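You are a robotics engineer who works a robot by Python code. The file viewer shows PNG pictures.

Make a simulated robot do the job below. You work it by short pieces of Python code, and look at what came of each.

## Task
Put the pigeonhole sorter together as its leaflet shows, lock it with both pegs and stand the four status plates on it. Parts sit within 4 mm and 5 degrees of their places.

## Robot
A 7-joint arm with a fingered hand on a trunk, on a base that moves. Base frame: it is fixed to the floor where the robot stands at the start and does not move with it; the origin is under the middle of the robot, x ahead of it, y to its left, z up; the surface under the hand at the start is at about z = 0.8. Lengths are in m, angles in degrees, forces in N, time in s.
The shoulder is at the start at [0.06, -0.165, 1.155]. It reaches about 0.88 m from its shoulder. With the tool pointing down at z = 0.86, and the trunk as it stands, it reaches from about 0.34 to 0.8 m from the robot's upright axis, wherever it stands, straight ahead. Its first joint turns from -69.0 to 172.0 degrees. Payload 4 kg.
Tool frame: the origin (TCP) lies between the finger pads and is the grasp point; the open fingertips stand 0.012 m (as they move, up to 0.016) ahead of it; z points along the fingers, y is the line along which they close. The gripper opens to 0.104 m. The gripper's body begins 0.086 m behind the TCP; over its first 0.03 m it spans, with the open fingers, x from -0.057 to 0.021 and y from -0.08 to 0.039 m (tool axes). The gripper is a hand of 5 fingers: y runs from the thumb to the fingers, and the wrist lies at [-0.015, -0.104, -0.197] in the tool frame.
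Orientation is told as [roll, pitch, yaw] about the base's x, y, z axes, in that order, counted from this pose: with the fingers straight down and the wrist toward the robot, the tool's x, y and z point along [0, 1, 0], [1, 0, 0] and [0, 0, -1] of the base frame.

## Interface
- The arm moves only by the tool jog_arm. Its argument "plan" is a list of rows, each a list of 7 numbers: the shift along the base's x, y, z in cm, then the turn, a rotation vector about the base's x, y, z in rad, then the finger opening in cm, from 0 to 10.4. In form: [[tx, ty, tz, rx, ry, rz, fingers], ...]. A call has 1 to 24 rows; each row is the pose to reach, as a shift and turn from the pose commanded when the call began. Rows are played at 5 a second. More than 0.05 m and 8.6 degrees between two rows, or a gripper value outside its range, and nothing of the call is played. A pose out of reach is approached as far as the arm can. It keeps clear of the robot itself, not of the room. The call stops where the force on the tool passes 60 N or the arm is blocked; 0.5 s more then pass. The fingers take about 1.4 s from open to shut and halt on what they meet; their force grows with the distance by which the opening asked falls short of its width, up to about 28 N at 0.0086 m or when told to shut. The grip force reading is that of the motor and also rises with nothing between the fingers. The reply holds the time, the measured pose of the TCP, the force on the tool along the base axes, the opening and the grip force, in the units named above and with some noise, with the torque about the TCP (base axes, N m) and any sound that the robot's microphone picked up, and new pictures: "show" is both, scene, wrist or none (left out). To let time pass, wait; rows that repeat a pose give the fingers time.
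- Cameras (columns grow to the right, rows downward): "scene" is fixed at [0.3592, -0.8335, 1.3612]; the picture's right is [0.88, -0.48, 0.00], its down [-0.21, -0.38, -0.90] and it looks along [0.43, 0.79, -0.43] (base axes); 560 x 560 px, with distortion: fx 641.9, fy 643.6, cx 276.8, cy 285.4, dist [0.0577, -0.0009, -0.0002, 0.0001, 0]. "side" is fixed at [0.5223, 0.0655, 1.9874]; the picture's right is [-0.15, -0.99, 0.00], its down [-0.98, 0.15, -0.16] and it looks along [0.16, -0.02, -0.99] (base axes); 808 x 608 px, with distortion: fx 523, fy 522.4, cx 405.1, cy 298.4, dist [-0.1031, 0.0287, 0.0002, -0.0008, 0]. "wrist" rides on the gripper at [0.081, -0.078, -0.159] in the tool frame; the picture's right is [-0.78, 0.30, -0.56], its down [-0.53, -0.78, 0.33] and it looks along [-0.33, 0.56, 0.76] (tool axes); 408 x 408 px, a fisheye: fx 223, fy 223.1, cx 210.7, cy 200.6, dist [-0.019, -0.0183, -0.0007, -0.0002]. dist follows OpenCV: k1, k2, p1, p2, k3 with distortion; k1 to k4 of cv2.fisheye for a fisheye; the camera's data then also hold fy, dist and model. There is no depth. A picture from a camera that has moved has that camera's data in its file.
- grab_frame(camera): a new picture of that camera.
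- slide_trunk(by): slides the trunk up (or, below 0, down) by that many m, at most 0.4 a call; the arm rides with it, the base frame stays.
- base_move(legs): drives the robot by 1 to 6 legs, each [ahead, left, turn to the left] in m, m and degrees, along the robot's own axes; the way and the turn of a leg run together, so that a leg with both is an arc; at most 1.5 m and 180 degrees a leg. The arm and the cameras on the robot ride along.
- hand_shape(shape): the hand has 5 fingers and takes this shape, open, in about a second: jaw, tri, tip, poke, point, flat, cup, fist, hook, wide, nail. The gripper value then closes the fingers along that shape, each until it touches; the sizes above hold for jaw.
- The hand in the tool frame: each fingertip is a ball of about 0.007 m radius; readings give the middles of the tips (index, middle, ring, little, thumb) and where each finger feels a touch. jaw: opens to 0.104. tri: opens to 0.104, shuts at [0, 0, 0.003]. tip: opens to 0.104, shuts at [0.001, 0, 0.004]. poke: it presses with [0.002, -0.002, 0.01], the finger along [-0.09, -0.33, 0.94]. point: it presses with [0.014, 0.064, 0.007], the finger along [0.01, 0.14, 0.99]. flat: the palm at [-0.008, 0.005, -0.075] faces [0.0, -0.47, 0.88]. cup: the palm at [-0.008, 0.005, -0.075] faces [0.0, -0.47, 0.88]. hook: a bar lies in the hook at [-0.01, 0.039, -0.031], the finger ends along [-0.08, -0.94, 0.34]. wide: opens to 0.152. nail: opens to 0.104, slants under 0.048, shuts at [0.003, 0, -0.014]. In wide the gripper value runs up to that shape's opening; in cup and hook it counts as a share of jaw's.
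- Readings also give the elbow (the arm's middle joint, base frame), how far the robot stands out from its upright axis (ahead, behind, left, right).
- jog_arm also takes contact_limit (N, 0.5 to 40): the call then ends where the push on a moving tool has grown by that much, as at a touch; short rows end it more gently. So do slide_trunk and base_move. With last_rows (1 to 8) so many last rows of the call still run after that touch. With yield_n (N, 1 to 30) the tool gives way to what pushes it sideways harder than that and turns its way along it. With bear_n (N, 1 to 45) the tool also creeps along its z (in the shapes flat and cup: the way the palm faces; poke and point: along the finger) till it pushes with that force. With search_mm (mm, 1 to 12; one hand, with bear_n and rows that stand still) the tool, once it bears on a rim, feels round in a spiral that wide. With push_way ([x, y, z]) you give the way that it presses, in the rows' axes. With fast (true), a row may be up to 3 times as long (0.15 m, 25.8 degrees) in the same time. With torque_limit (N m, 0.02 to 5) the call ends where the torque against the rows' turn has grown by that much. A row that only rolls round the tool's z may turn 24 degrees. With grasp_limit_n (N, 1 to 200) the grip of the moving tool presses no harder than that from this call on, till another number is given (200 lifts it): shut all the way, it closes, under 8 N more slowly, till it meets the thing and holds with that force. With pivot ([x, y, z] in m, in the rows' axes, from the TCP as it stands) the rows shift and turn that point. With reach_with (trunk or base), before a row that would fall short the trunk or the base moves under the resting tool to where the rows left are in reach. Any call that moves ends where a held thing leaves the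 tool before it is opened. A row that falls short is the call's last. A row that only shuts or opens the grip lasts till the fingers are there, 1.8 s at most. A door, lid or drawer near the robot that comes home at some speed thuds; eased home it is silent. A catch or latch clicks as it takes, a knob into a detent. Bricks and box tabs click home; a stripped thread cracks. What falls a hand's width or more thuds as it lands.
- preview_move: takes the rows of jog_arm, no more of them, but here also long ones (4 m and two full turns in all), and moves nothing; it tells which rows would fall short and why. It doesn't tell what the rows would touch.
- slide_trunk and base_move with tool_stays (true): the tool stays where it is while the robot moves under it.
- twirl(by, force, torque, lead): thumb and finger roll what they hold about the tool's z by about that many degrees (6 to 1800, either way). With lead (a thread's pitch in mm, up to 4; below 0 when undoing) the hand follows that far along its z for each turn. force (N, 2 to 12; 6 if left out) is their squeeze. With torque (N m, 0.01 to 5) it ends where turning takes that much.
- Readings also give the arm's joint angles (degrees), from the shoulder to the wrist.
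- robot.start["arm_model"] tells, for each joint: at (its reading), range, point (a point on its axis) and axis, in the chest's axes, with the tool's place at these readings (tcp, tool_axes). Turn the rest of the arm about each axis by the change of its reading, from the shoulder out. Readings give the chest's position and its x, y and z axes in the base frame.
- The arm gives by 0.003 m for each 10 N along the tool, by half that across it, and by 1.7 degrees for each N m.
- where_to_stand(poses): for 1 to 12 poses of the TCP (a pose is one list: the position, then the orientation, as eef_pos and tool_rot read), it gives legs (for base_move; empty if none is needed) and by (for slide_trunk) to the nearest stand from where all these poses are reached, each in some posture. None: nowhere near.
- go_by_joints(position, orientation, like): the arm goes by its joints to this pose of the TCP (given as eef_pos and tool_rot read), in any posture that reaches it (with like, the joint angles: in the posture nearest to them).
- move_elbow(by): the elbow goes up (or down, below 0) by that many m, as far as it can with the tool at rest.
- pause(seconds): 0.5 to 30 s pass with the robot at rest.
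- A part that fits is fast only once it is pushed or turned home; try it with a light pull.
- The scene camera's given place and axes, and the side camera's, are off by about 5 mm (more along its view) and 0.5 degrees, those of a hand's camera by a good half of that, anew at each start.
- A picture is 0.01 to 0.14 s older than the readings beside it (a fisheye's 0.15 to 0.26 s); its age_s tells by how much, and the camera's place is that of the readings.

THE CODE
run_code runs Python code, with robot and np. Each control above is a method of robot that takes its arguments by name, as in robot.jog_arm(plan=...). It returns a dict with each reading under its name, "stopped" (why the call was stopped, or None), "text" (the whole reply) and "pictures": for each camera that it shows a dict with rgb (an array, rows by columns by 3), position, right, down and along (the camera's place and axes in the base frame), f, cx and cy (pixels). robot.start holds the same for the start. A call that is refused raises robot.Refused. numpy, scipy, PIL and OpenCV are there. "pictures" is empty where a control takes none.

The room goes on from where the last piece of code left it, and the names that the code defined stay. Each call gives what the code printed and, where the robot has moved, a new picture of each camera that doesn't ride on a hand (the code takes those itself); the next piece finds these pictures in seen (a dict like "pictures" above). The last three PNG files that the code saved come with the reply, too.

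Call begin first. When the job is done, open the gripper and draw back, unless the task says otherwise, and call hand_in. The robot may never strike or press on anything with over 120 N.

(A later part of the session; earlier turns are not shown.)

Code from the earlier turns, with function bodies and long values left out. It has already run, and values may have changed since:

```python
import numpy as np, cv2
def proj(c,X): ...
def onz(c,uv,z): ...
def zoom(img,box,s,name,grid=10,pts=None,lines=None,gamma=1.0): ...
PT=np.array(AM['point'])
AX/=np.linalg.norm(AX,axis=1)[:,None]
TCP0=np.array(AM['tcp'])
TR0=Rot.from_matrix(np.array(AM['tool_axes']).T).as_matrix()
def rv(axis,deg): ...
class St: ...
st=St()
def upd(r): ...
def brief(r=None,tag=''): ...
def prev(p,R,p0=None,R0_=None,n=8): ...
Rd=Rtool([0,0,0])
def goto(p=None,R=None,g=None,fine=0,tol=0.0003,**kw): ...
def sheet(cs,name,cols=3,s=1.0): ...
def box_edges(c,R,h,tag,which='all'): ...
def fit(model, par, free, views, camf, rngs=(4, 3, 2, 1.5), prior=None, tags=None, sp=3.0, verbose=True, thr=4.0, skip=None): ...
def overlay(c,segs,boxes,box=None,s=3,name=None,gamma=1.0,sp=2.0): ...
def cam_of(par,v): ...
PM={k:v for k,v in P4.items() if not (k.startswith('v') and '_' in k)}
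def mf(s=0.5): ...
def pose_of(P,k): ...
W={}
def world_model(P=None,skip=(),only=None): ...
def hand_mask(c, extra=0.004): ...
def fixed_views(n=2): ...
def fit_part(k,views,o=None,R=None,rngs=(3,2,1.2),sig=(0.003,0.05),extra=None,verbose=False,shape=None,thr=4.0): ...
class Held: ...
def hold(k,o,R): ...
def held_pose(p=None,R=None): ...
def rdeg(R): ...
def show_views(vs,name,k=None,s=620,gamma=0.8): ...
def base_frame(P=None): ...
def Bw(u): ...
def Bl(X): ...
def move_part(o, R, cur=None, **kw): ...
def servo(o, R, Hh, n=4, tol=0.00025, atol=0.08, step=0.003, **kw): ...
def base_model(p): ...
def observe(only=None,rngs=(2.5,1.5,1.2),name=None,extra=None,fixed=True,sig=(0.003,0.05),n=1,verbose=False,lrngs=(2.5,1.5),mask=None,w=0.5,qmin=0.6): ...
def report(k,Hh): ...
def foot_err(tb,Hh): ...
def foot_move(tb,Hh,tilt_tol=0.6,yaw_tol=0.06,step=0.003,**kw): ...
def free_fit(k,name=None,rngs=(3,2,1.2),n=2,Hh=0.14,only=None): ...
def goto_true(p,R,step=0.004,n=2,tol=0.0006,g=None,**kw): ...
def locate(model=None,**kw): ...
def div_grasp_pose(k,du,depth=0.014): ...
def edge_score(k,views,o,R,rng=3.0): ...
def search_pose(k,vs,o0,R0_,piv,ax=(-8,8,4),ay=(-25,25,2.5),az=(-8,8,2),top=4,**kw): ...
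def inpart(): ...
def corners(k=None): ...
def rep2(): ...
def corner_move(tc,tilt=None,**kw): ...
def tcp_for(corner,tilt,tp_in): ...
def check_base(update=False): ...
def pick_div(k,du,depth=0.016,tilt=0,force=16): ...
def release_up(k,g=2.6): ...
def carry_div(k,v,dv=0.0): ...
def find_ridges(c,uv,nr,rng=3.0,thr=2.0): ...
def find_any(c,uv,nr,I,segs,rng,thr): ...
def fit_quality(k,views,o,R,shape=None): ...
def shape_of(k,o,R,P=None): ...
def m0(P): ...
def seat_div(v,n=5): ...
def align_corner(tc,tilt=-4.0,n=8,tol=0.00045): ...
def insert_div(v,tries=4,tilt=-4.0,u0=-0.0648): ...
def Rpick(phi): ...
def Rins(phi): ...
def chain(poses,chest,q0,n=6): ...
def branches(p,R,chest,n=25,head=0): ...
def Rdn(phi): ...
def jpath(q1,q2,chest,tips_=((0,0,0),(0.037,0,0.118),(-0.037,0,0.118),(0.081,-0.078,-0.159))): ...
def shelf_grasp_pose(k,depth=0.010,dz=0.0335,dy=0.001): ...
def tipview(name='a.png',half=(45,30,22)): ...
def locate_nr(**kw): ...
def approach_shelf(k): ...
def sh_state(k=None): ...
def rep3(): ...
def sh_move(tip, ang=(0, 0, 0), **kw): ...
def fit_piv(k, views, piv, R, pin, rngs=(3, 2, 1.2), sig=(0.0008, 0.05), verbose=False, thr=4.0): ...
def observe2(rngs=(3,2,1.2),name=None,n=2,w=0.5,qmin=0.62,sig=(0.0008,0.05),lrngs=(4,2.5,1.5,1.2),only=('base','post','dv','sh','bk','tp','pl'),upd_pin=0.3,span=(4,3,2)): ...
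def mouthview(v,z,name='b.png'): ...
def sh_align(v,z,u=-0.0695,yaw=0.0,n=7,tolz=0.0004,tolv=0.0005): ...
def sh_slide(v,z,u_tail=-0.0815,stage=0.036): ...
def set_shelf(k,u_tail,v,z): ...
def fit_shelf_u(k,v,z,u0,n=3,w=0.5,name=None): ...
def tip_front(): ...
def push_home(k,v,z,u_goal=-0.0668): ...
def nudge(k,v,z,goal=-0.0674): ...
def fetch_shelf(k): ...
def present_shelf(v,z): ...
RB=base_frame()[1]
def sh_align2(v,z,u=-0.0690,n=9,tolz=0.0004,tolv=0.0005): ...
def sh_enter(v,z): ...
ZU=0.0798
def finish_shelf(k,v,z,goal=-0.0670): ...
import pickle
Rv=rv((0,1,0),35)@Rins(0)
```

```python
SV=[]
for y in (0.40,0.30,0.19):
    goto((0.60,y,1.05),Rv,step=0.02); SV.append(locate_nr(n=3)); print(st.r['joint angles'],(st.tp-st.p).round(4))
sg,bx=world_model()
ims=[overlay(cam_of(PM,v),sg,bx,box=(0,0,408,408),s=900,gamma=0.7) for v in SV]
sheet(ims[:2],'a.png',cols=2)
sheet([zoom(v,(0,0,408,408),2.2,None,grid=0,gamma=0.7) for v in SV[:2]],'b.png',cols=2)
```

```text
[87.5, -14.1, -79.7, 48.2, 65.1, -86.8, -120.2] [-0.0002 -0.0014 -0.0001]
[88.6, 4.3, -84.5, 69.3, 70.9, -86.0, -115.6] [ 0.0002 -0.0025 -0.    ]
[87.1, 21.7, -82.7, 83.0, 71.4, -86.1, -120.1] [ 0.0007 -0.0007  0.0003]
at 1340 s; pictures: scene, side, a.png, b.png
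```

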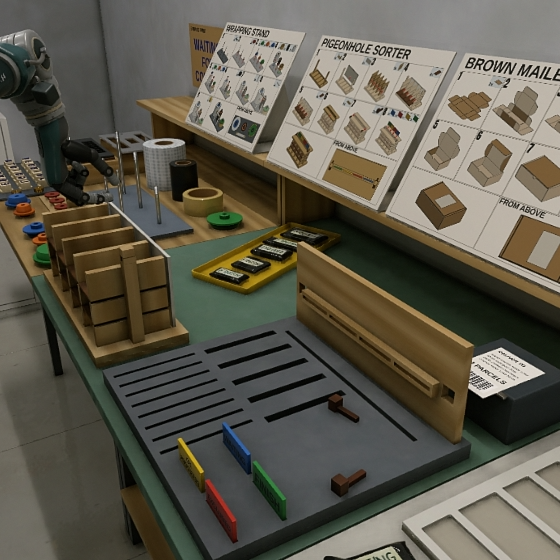

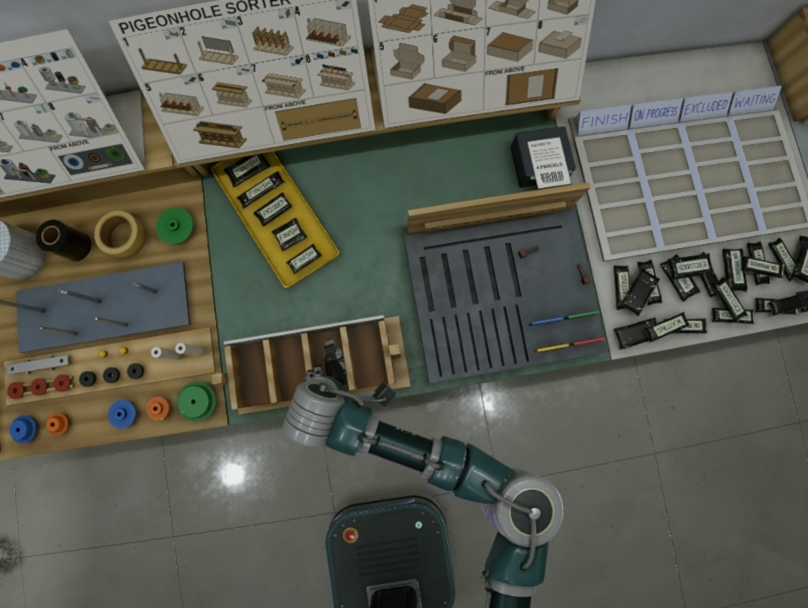

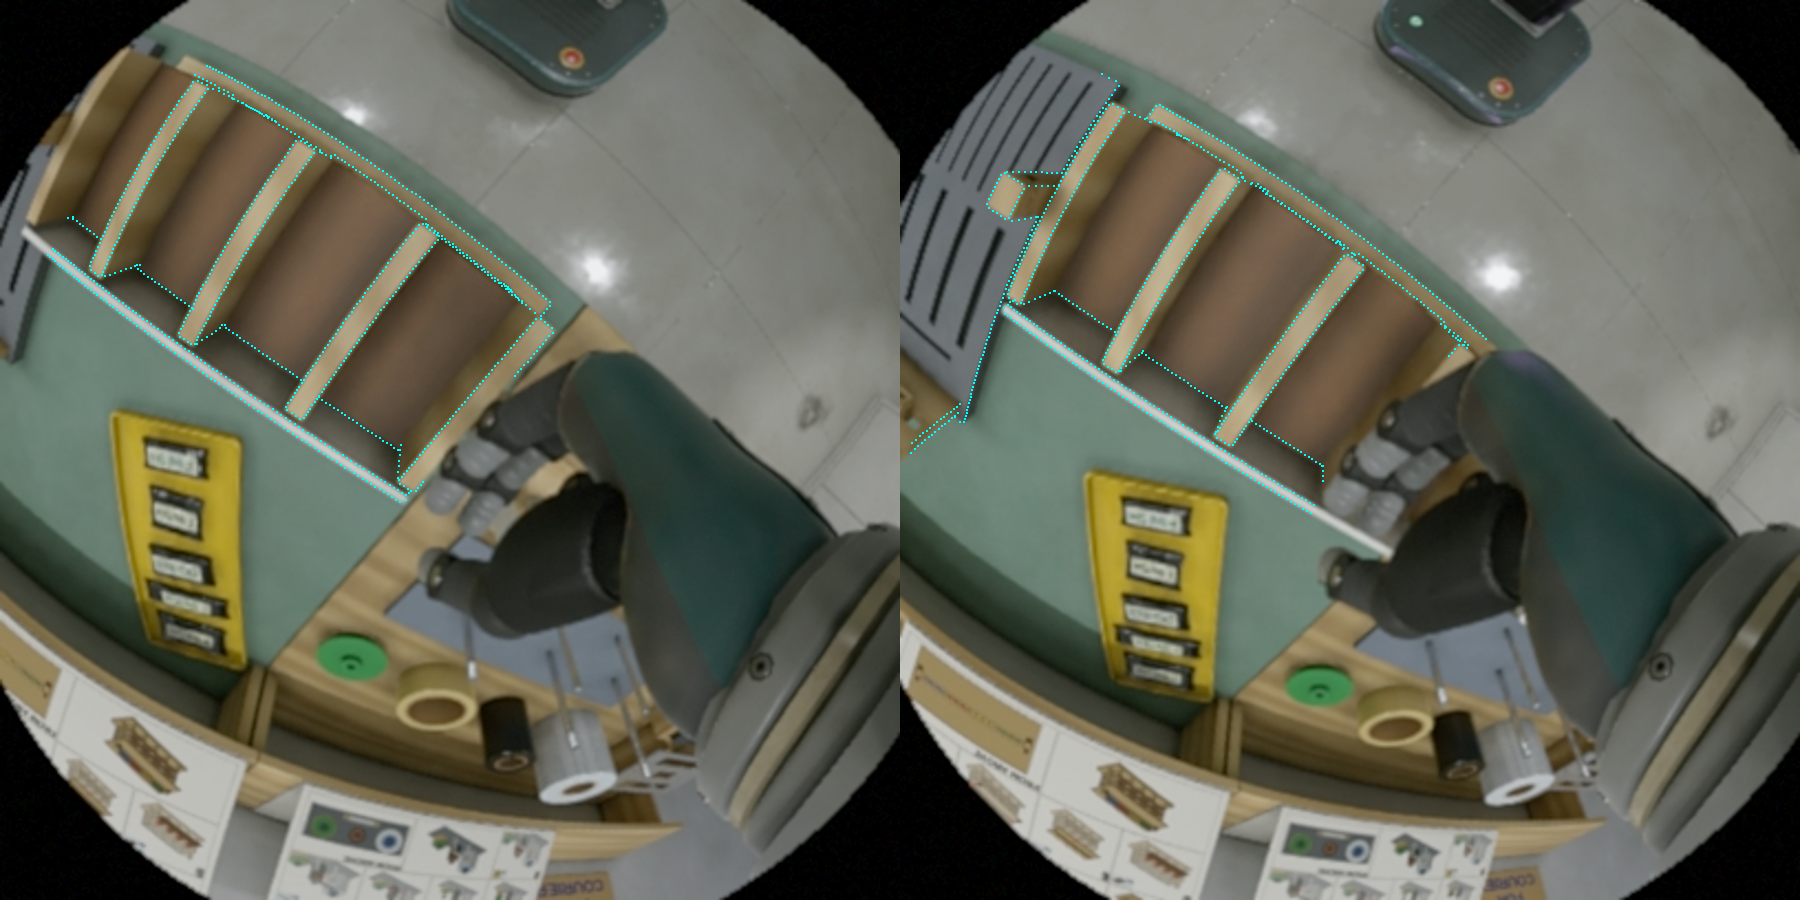

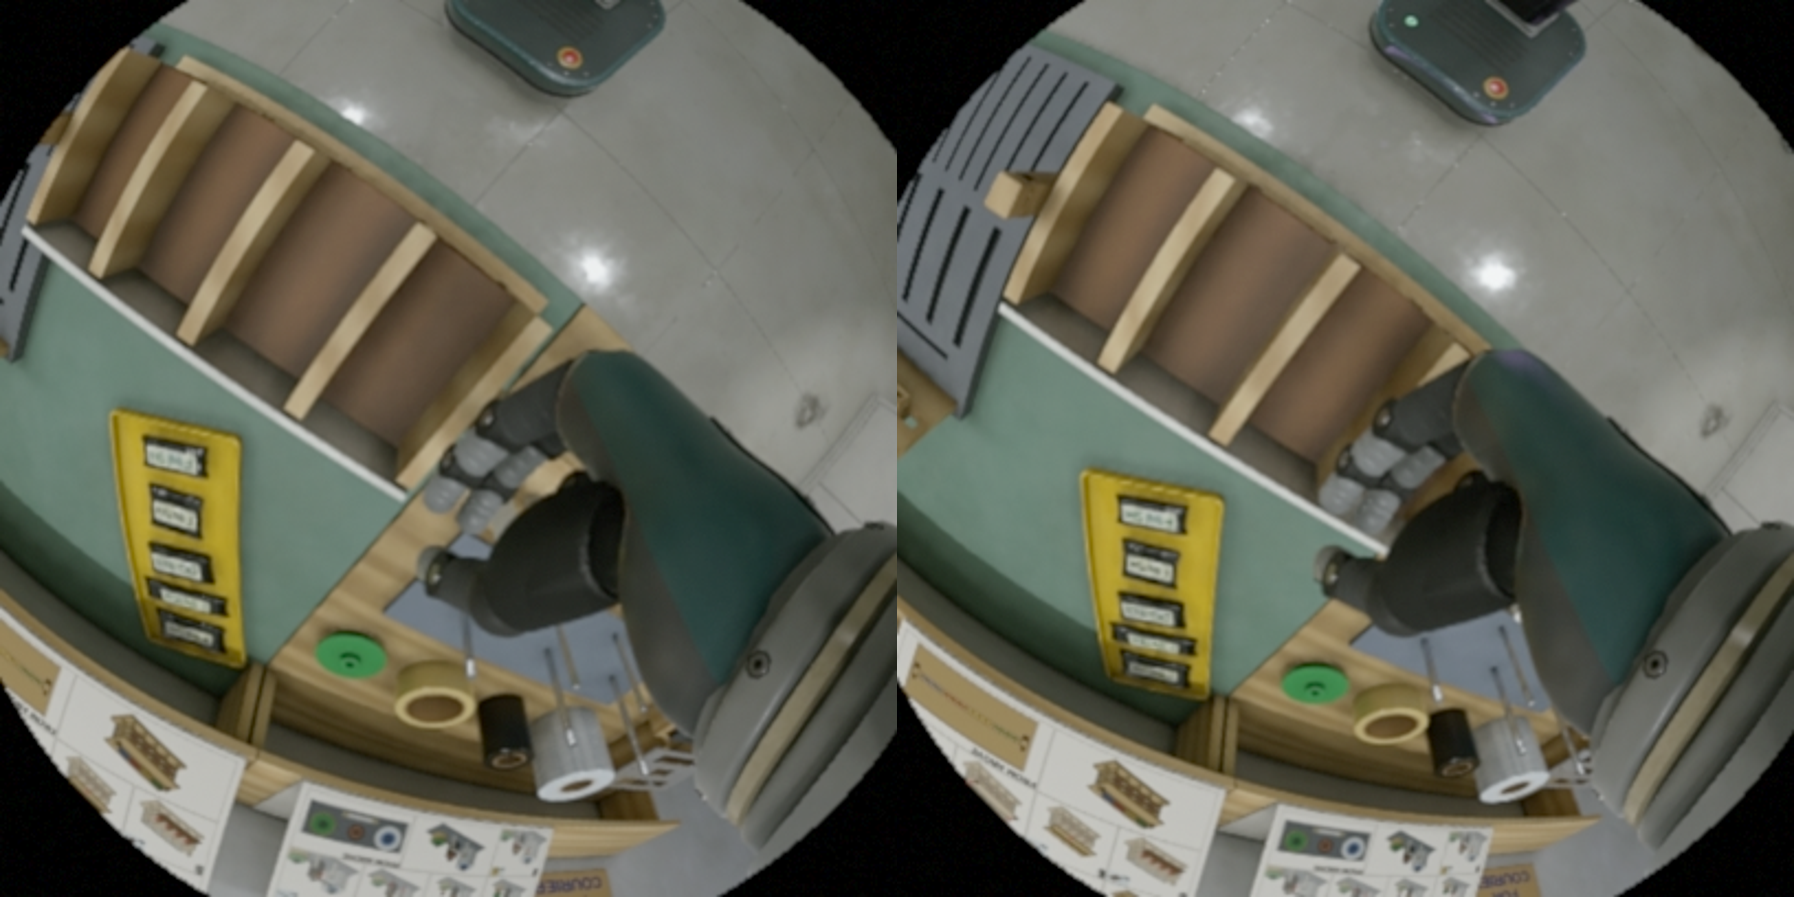

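```python
from scipy.ndimage import map_coordinates
def sample(v,X):
    c=cam_of(PM,v); uv=proj(c,X.reshape(-1,3)); im=v['rgb'].astype(float)
    return np.stack([map_coordinates(im[...,i],[uv[:,1],uv[:,0]],order=3,mode='constant') for i in range(3)],-1).reshape(X.shape[:-1]+(3,))
def BwN(X): o,R=base_frame()[:2]; return X@R.T+o
def edge_u(v,vv,z,u0,du=0.007,hw=0.012):
    us=np.arange(u0-du,u0+du,0.0001); X=np.array([[[u,y,z] for u in us] for y in np.linspace(vv-hw,vv+hw,21)])
    s=sample(v,BwN(X)).mean(0); g=np.linalg.norm(np.gradient(s,axis=0),axis=1); i=np.argmax(g[3:-3])+3
    return round(us[i]*1000,1),round(g[i],1)
for v in SV:
    print('cam',(Bl(cam_of(PM,v)['position'])*1000).round(0))
    for vv in (0.117,0.039,-0.039,-0.117):
        print('  ',vv,'front',edge_u(v,vv,0.0818,-0.0665),'back',edge_u(v,vv,0.0818,0.0615,du=0.005),'panel f',edge_u(v,vv,0.1296,0.0625,du=0.003),'panel b',edge_u(v,vv,0.1296,0.0685,du=0.003))
for k in ['bk']+[f'dv{i}' for i in range(5)]:
    o,R=fit_part(k,SV+fixed_views(2),rngs=(2,1.2)); print(k,(Bl(o)*1000).round(1),rdeg(RB.T@R))
```

```text
cam [-72.  70. 378.]
   0.117 front (np.float64(-66.8), np.float64(2.7)) back (np.float64(60.5), np.float64(0.6)) panel f (np.float64(62.3), np.float64(6.1)) panel b (np.float64(68.6), np.float64(5.0))
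   0.039 front (np.float64(-68.1), np.float64(0.9)) back (np.float64(59.6), np.float64(1.3)) panel f (np.float64(62.4), np.float64(6.7)) panel b (np.float64(68.7), np.float64(4.8))
   -0.039 front (np.float64(-71.3), np.float64(1.6)) back (np.float64(60.7), np.float64(1.4)) panel f (np.float64(62.5), np.float64(6.6)) panel b (np.float64(68.6), np.float64(4.9))
   -0.117 front (np.float64(-68.0), np.float64(4.5)) back (np.float64(60.4), np.float64(0.7)) panel f (np.float64(62.5), np.float64(6.2)) panel b (np.float64(69.0), np.float64(6.6))
cam [-75. -28. 380.]
   0.117 front (np.float64(-67.2), np.float64(0.4)) back (np.float64(56.8), np.float64(0.6)) panel f (np.float64(62.3), np.float64(5.1)) panel b (np.float64(68.6), np.float64(4.3))
   0.039 front (np.float64(-68.3), np.float64(1.1)) back (np.float64(59.8), np.float64(1.3)) panel f (np.float64(62.3), np.float64(6.4)) panel b (np.float64(68.6), np.float64(4.7))
   -0.039 front (np.float64(-67.8), np.float64(1.5)) back (np.float64(60.3), np.float64(1.1)) panel f (np.float64(62.5), np.float64(6.4)) panel b (np.float64(68.7), np.float64(5.1))
   -0.117 front (np.float64(-71.8), np.float64(1.5)) back (np.float64(60.4), np.float64(1.3)) panel f (np.float64(62.6), np.float64(7.1)) panel b (np.float64(68.8), np.float64(5.3))
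cam [ -77. -141.  379.]
   0.117 front (np.float64(-72.8), np.float64(0.1)) back (np.float64(56.8), np.float64(0.1)) panel f (np.float64(60.2), np.float64(0.1)) panel b (np.float64(71.2), np.float64(0.1))
   0.039 front (np.float64(-71.0), np.float64(0.1)) back (np.float64(58.1), np.float64(0.2)) panel f (np.float64(64.0), np.float64(0.1)) panel b (np.float64(69.8), np.float64(0.1))
   -0.039 front (np.float64(-68.2), np.float64(1.7)) back (np.float64(60.5), np.float64(1.0)) panel f (np.float64(62.5), np.float64(5.7)) panel b (np.float64(68.7), np.float64(4.4))
   -0.117 front (np.float64(-67.7), np.float64(1.5)) back (np.float64(60.2), np.float64(1.0)) panel f (np.float64(62.6), np.float64(6.2)) panel b (np.float64(68.7), np.float64(4.9))
bk [ 66.    0.1 128.8] [-0.04  0.03  0.02]
dv0 [ -4.3  77.5 130.3] [ 0.15 -0.13 -0.  ]
dv1 [ -4.7 155.8 130.4] [ 0.44 -0.2  -0.11]
dv2 [ -3.9   0.  130.1] [-0.26 -0.04 -0.01]
dv3 [ -4.1 -78.1 130. ] [-0.58 -0.09 -0.03]
dv4 [  -4.8 -155.9  130.1] [-0.59  0.02  0.07]
at 1340 s; pictures: none, as the robot has not moved
```

```python
for k in ('sh4','sh5','sh6'): set_shelf(k,-0.0678,{'sh4':-0.117,'sh5':-0.039,'sh6':0.039}[k],0.0793)
set_shelf('sh7',-0.0668,0.117,0.0793)
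goto((0.45,0.0,1.10),Rv,step=0.03)
upd(robot.slide_trunk(by=0.08)); print(st.r['chest position'],st.p)
r=upd(robot.go_by_joints(position=[0.46,-0.02,1.16],orientation=[0,0,0],like=[60,50,-45,80,55,-68,15])); brief(r); print(st.r['joint angles'])
print(st.r['text'])
```

```text
[-0.0569, 0.1983, 1.3121] [ 0.45   -0.0017  1.179 ]
 p [0.4602, -0.0212, 1.1602] rot [0.4, 0.0, 0.2] F [0.7, -0.1, -1.0] M [0.0, 0.03, -0.04] w 0.0119 gf 0.1 | 
[56.6, 60.3, -40.4, 120.4, 57.3, -89.7, 45.7]
t: 1347.8
eef_pos: [0.4602, -0.0212, 1.1602]
tool_rot: [0.4, 0.0, 0.2]
wrist_force: [0.7, -0.1, -1.0]
moment: [0.0, 0.03, -0.04]
grip_width: 0.0119
grip_force: 0.1
shape: tri
fingertips: [[0.0075, 0.0133, 0.0036], [-0.0093, 0.0136, 0.0037], [-0.025, -0.0071, -0.0558], [-0.0367, -0.0091, -0.0624], [-0.0005, -0.0137, 0.0029]]
joint angles: [56.6, 60.3, -40.4, 120.4, 57.3, -89.7, 45.7]
elbow: [0.1576, -0.2525, 1.2248]
trunk travel left (down, up): [-0.808, 0.102]
robot x, y, heading: [-0.0634, 0.2011, 0.2]
stands out: [0.573, 0.24, 0.24, 0.538]
chest position: [-0.0575, 0.201, 1.3128]
chest axes: [[1.0, 0.0013, -0.0022], [-0.0013, 1.0, 0.0032], [0.0022, -0.0032, 1.0]]
at 1348 s; pictures: scene, side
```

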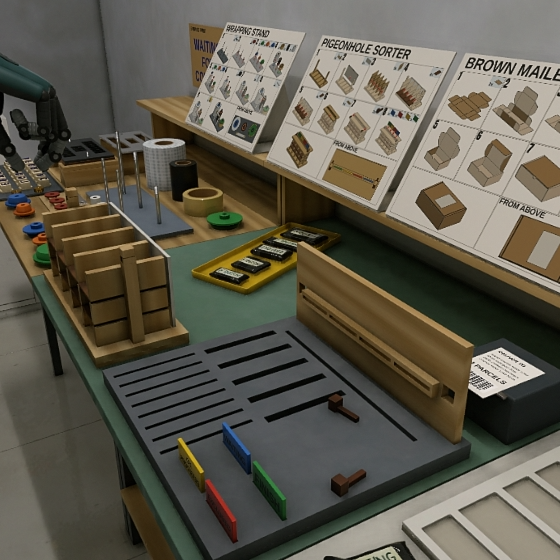

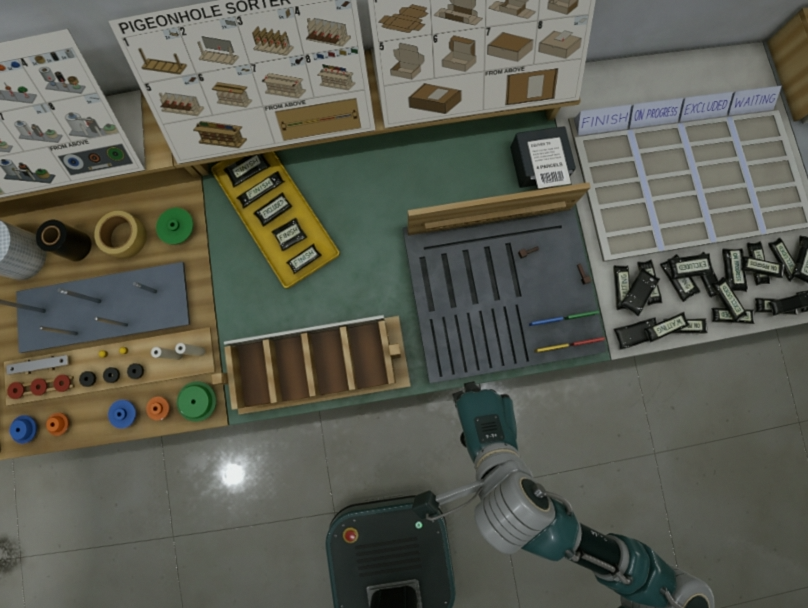

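```python
def drive_to(x,y):
    bx,by,h=st.r['robot x, y, heading']; d=rv((0,0,1),-h)@np.array([x-bx,y-by,0])
    r=upd(robot.base_move(legs=[[float(d[0]),float(d[1]),float(-h) if abs(h)>0.5 else 0.]])); print(r['robot x, y, heading'],r['stopped'],st.p); return r
drive_to(0.15,0.0)
TV=[]
for p in [(0.76,-0.04,0.96),(0.76,-0.20,0.93),(0.76,-0.36,0.93)]:
    goto(p,Rd,step=0.02); TV.append(locate(n=3)); print(st.r['joint angles'],(st.tp-st.p).round(4))
sheet([zoom(v,(0,0,408,408),2.2,None,grid=0,gamma=0.7) for v in TV[:2]],'a.png',cols=2)
zoom(TV[2],(0,0,408,408),2.4,'b.png',grid=0,gamma=0.7)
```

```text
[0.1533, 0.0026, 0.2] None [ 0.6764 -0.2219  1.1589]
[49.8, 27.3, -60.6, 94.6, 24.8, -77.9, 56.0] [-0.0007  0.0003  0.0003]
[43.8, 47.1, -56.3, 95.1, 34.6, -61.9, 45.7] [ 0.0004  0.0009 -0.0003]
[41.0, 59.9, -52.0, 84.5, 52.1, -47.2, 26.0] [ 0.0002 -0.0003  0.0006]
at 1360 s; pictures: scene, side, a.png, b.png
```

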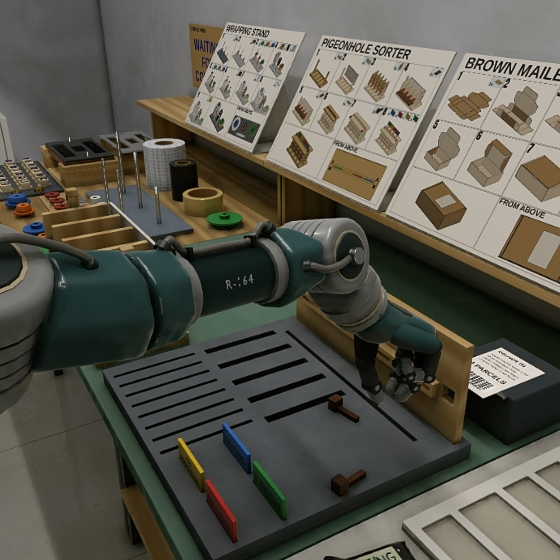

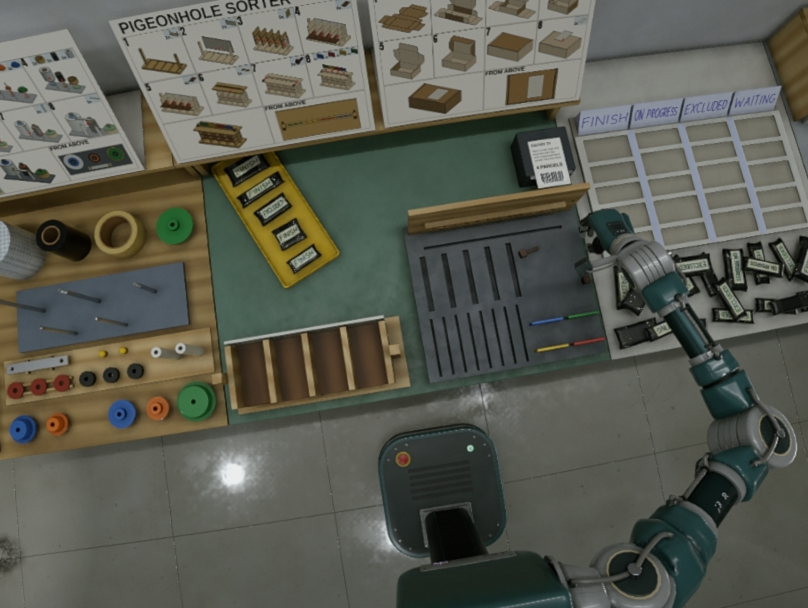

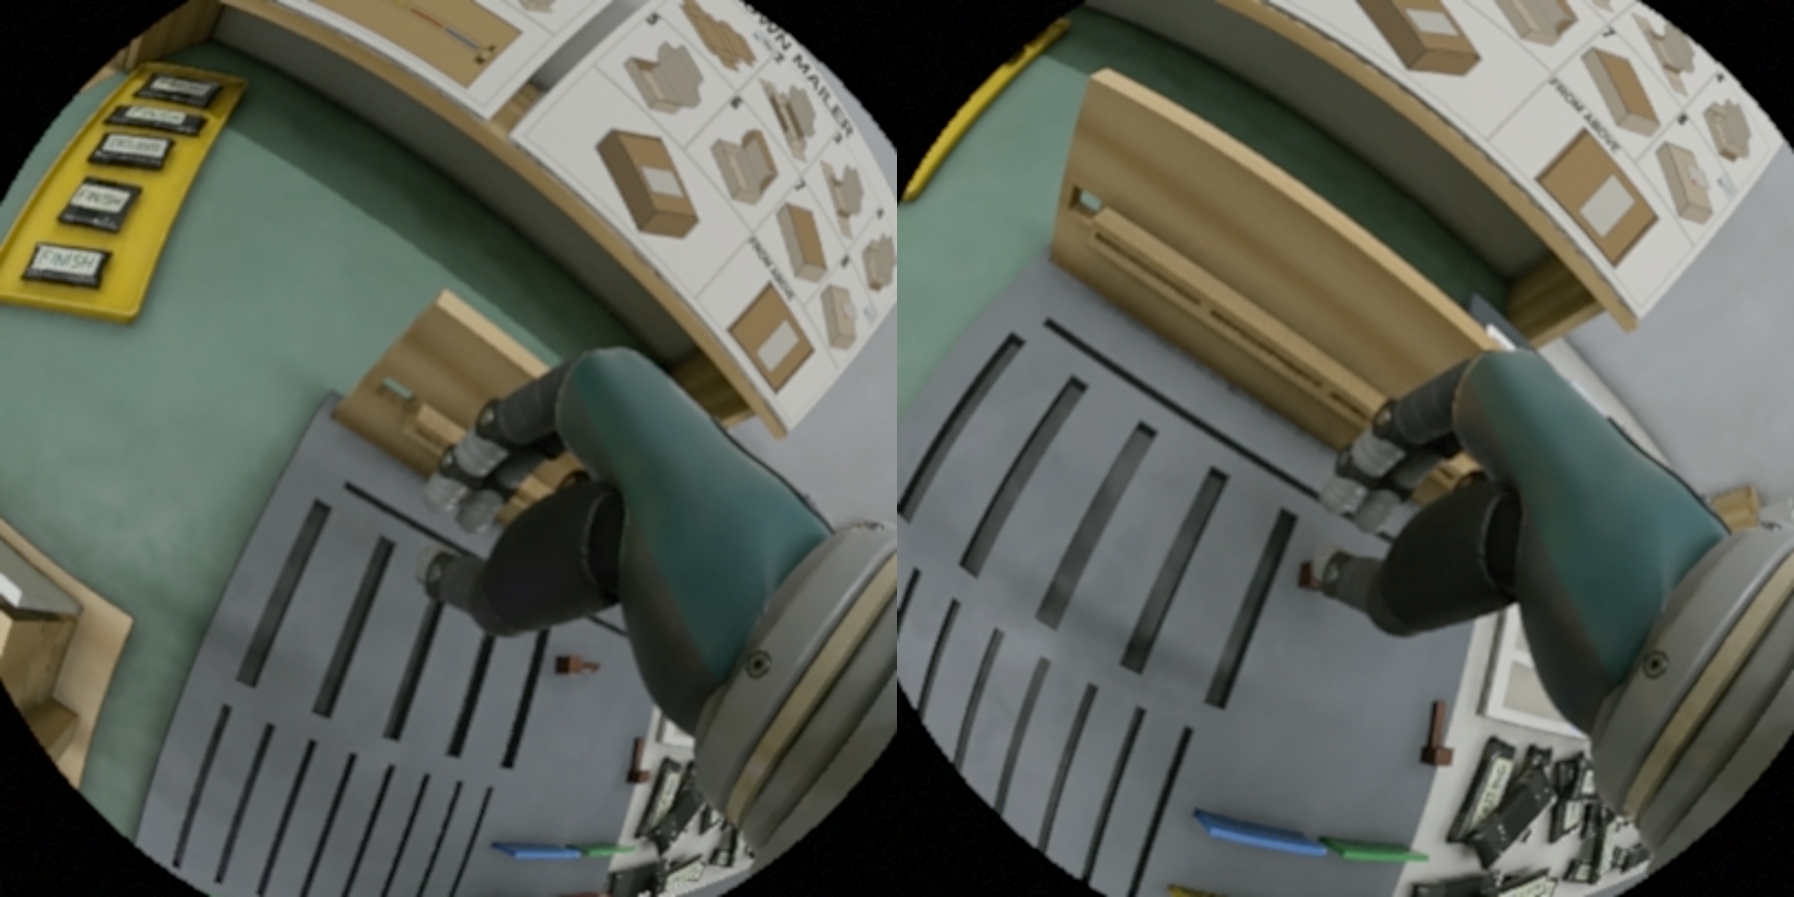

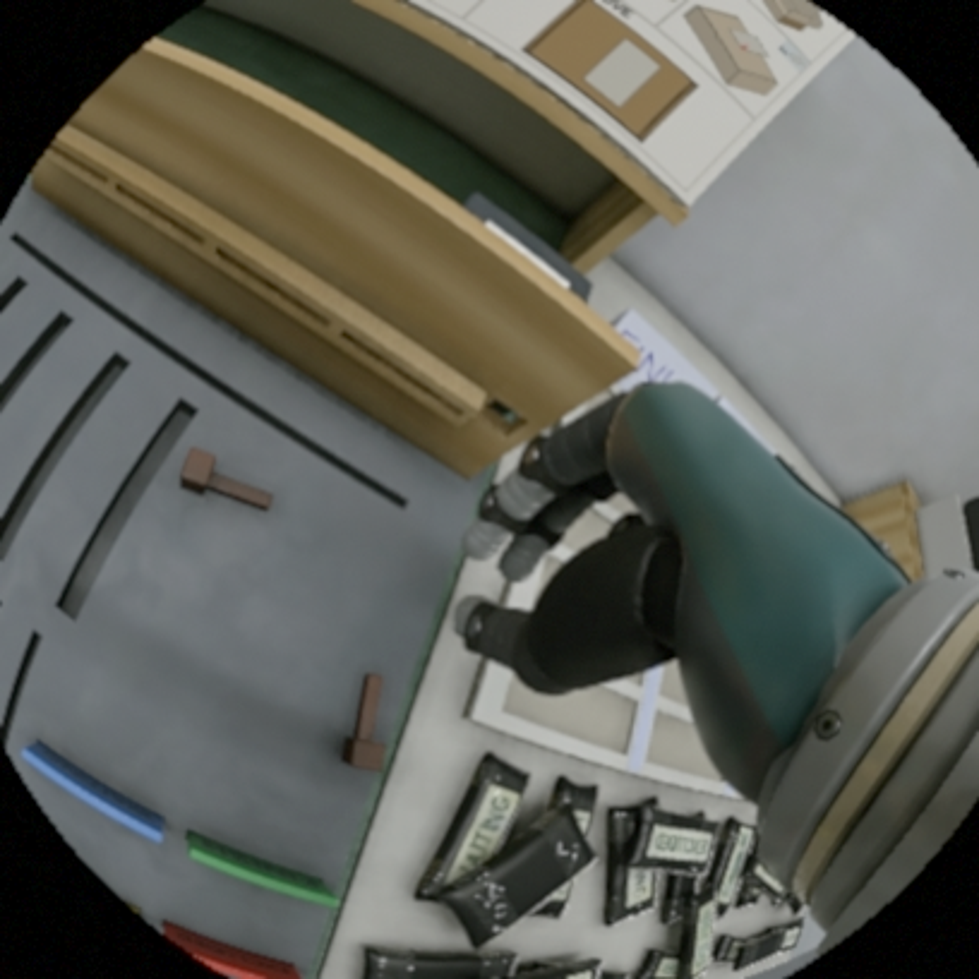

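```python
PV=[]
for p,R in [((0.77,-0.30,0.875),Rd),((0.70,-0.30,0.885),Rd),((0.72,-0.42,0.89),Rd),((0.72,-0.30,0.90),rv((0,0,1),-45)@Rd)]:
    goto(p,R,step=0.015); PV.append(locate(n=3)); print(st.r['joint angles'],(st.tp-st.p).round(4))
goto((0.70,-0.25,0.95),Rd)
sheet([zoom(v,(0,0,408,408),2.0,None,grid=0,gamma=0.7) for v in PV],'a.png',cols=2)
```

```text
[40.1, 51.6, -55.3, 80.8, 43.2, -45.2, 32.9] [-0.0002  0.0014 -0.0005]
[31.1, 61.3, -53.1, 97.5, 37.1, -46.8, 43.7] [ 0.0001 -0.0003  0.0002]
[36.4, 66.8, -55.7, 81.0, 61.3, -35.4, 18.8] [0.0002 0.0007 0.0008]
[35.0, 48.1, -49.9, 95.7, 19.4, -82.3, 84.0] [ 0.0008 -0.0006  0.0013]
at 1373 s; pictures: scene, side, a.png
```

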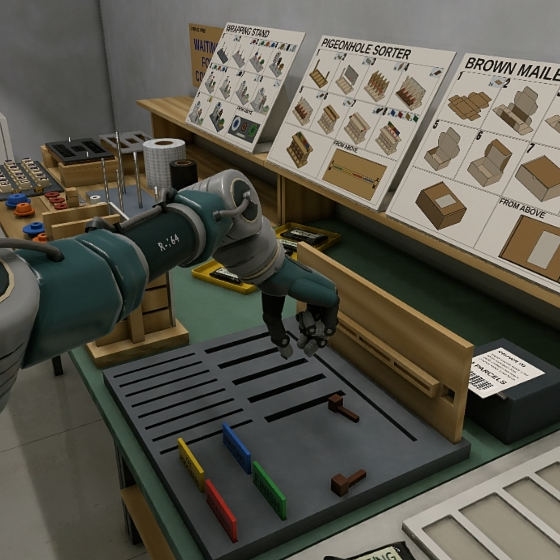

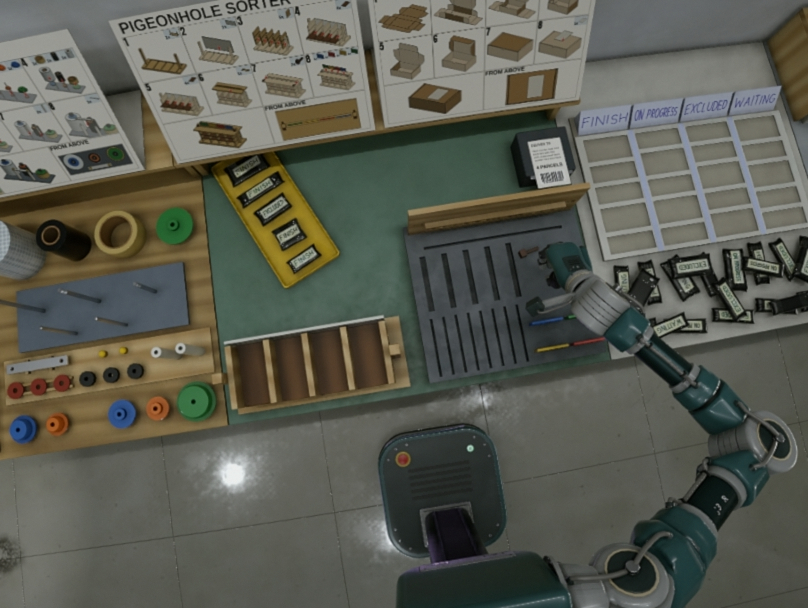

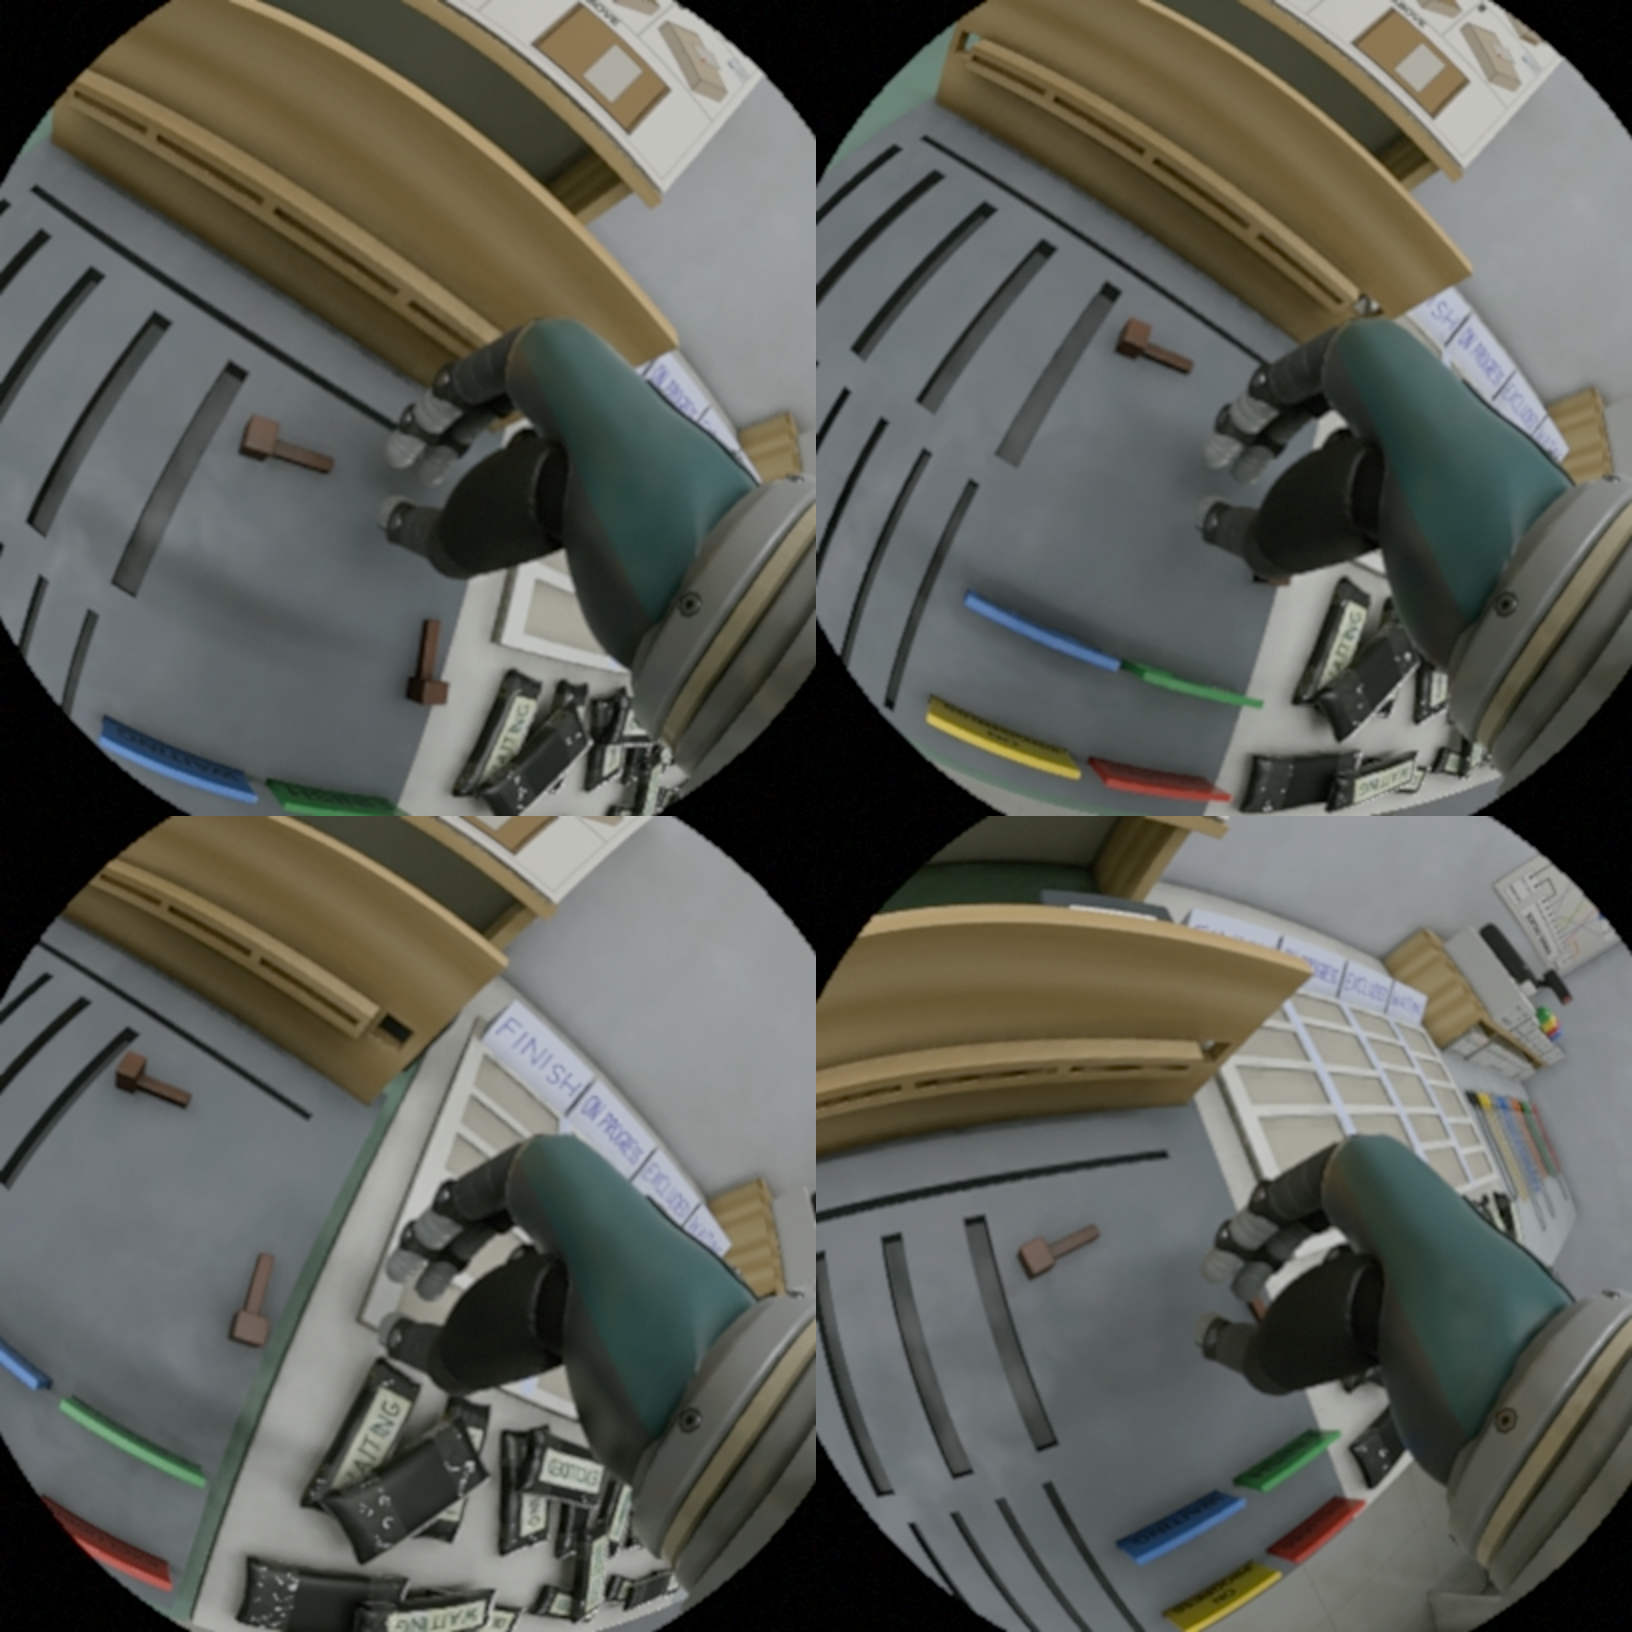

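```python
rz=W['rk'][0][2]; print(rz)
print(onz(cam_of(PM,PV[0]),[(130,217),(163,231)],rz+0.012),onz(cam_of(PM,PV[2]),[(125,256),(132,222)],rz+0.012))
PM.update(dict(ghx=0.016,ghy=0.018,ghz=0.018,gsl=0.036,gsw=0.008,gsh=0.008,gsb=0.0))
def peg_shape(k,o,R,P):
    # o: middle of the head's bottom face; R[:,0] along the shaft
    h1=np.array([P['ghx'],P['ghy'],P['ghz']])/2; c1=o+R[:,2]*h1[2]
    h2=np.array([P['gsl'],P['gsw'],P['gsh']])/2; c2=o+R@np.array([h1[0]+h2[0],0,P['gsb']+h2[2]])
    s=box_edges(c1,R,h1,k+'h','tvb'); s2=box_edges(c2,R,h2,k+'s','tvb')
    s2=[x for x in s2 if not (abs((x[0]-o)@R[:,0]-h1[0])<1e-5 and abs((x[1]-o)@R[:,0]-h1[0])<1e-5)]
    return s+s2,[(c1,R,h1),(c2,R,h2)]
def pegs_model(q):
    S=[];B=[]
    for k in ('ga','gb'):
        s,b=peg_shape(k,np.array([q[k+'x'],q[k+'y'],q['gz']]),rv((0,0,1),np.degrees(q[k+'w'])),q); S+=s;B+=b
    return S,B
a=onz(cam_of(PM,PV[0]),[(130,217),(163,231)],rz+0.018)[0]; a2=onz(cam_of(PM,PV[0]),[(163,231)],rz+0.008)[0]
b=onz(cam_of(PM,PV[2]),[(125,256)],rz+0.018)[0]; b2=onz(cam_of(PM,PV[2]),[(132,222)],rz+0.008)[0]
Q={**PM,'gax':a[0],'gay':a[1],'gaw':np.arctan2(*(a2-a)[[1,0]]),'gbx':b[0],'gby':b[1],'gbw':np.arctan2(*(b2-b)[[1,0]]),'gz':rz}
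vs=PV+TV[1:]+fixed_views(4)
Q,sd,_=fit(pegs_model,Q,['gax','gay','gaw','gbx','gby','gbw'],vs,cam_of,rngs=(4,3,2),sp=1.5,verbose=False)
ks=['gax','gay','gaw','gbx','gby','gbw','ghx','ghy','ghz','gsl','gsw','gsh','gsb','gz']
Q,sd,_=fit(pegs_model,Q,ks,vs,cam_of,rngs=(2.5,2,1.5,1.2,1),sp=1.2,verbose=False,prior={'gsb':0.002,'gz':0.0005})
print({k:(round(Q[k],4),round(sd[k],4)) for k in ks})
S,B=pegs_model(Q); ims=[]
for k in 'ab':
    X=np.array([Q[f'g{k}x']+0.014*np.cos(Q[f'g{k}w']),Q[f'g{k}y']+0.014*np.sin(Q[f'g{k}w']),rz+0.008])
    for v in [PV[0],PV[2],PV[3] if k=='a' else TV[2],vs[-2]]:
        c=cam_of(PM,v); u=proj(c,X)[0].astype(int); ims.append(overlay(c,S,B,box=(u[0]-32,u[1]-32,u[0]+32,u[1]+32),s=450,gamma=0.6,sp=1.5))
sheet(ims,'a.png',cols=4); QG=Q
```

```text
0.8240800224560965
[[ 0.7725 -0.2397  0.8361]
 [ 0.778  -0.2748  0.8361]] [[ 0.6891 -0.3741  0.8361]
 [ 0.7233 -0.3649  0.8361]]
{'gax': (np.float64(0.7708), np.float64(0.0002)), 'gay': (np.float64(-0.2395), np.float64(0.0002)), 'gaw': (np.float64(-1.3346), np.float64(0.0073)), 'gbx': (np.float64(0.6887), np.float64(0.0002)), 'gby': (np.float64(-0.3733), np.float64(0.0002)), 'gbw': (np.float64(0.2018), np.float64(0.0082)), 'ghx': (np.float64(0.013), np.float64(0.0003)), 'ghy': (np.float64(0.0156), np.float64(0.0003)), 'ghz': (np.float64(0.0175), np.float64(0.0004)), 'gsl': (np.float64(0.0347), np.float64(0.0006)), 'gsw': (np.float64(0.0077), np.float64(0.0002)), 'gsh': (np.float64(0.0065), np.float64(0.0003)), 'gsb': (np.float64(0.0007), np.float64(0.0005)), 'gz': (np.float64(0.8244), np.float64(0.0004))}
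at 1373 s; pictures: a.png
```

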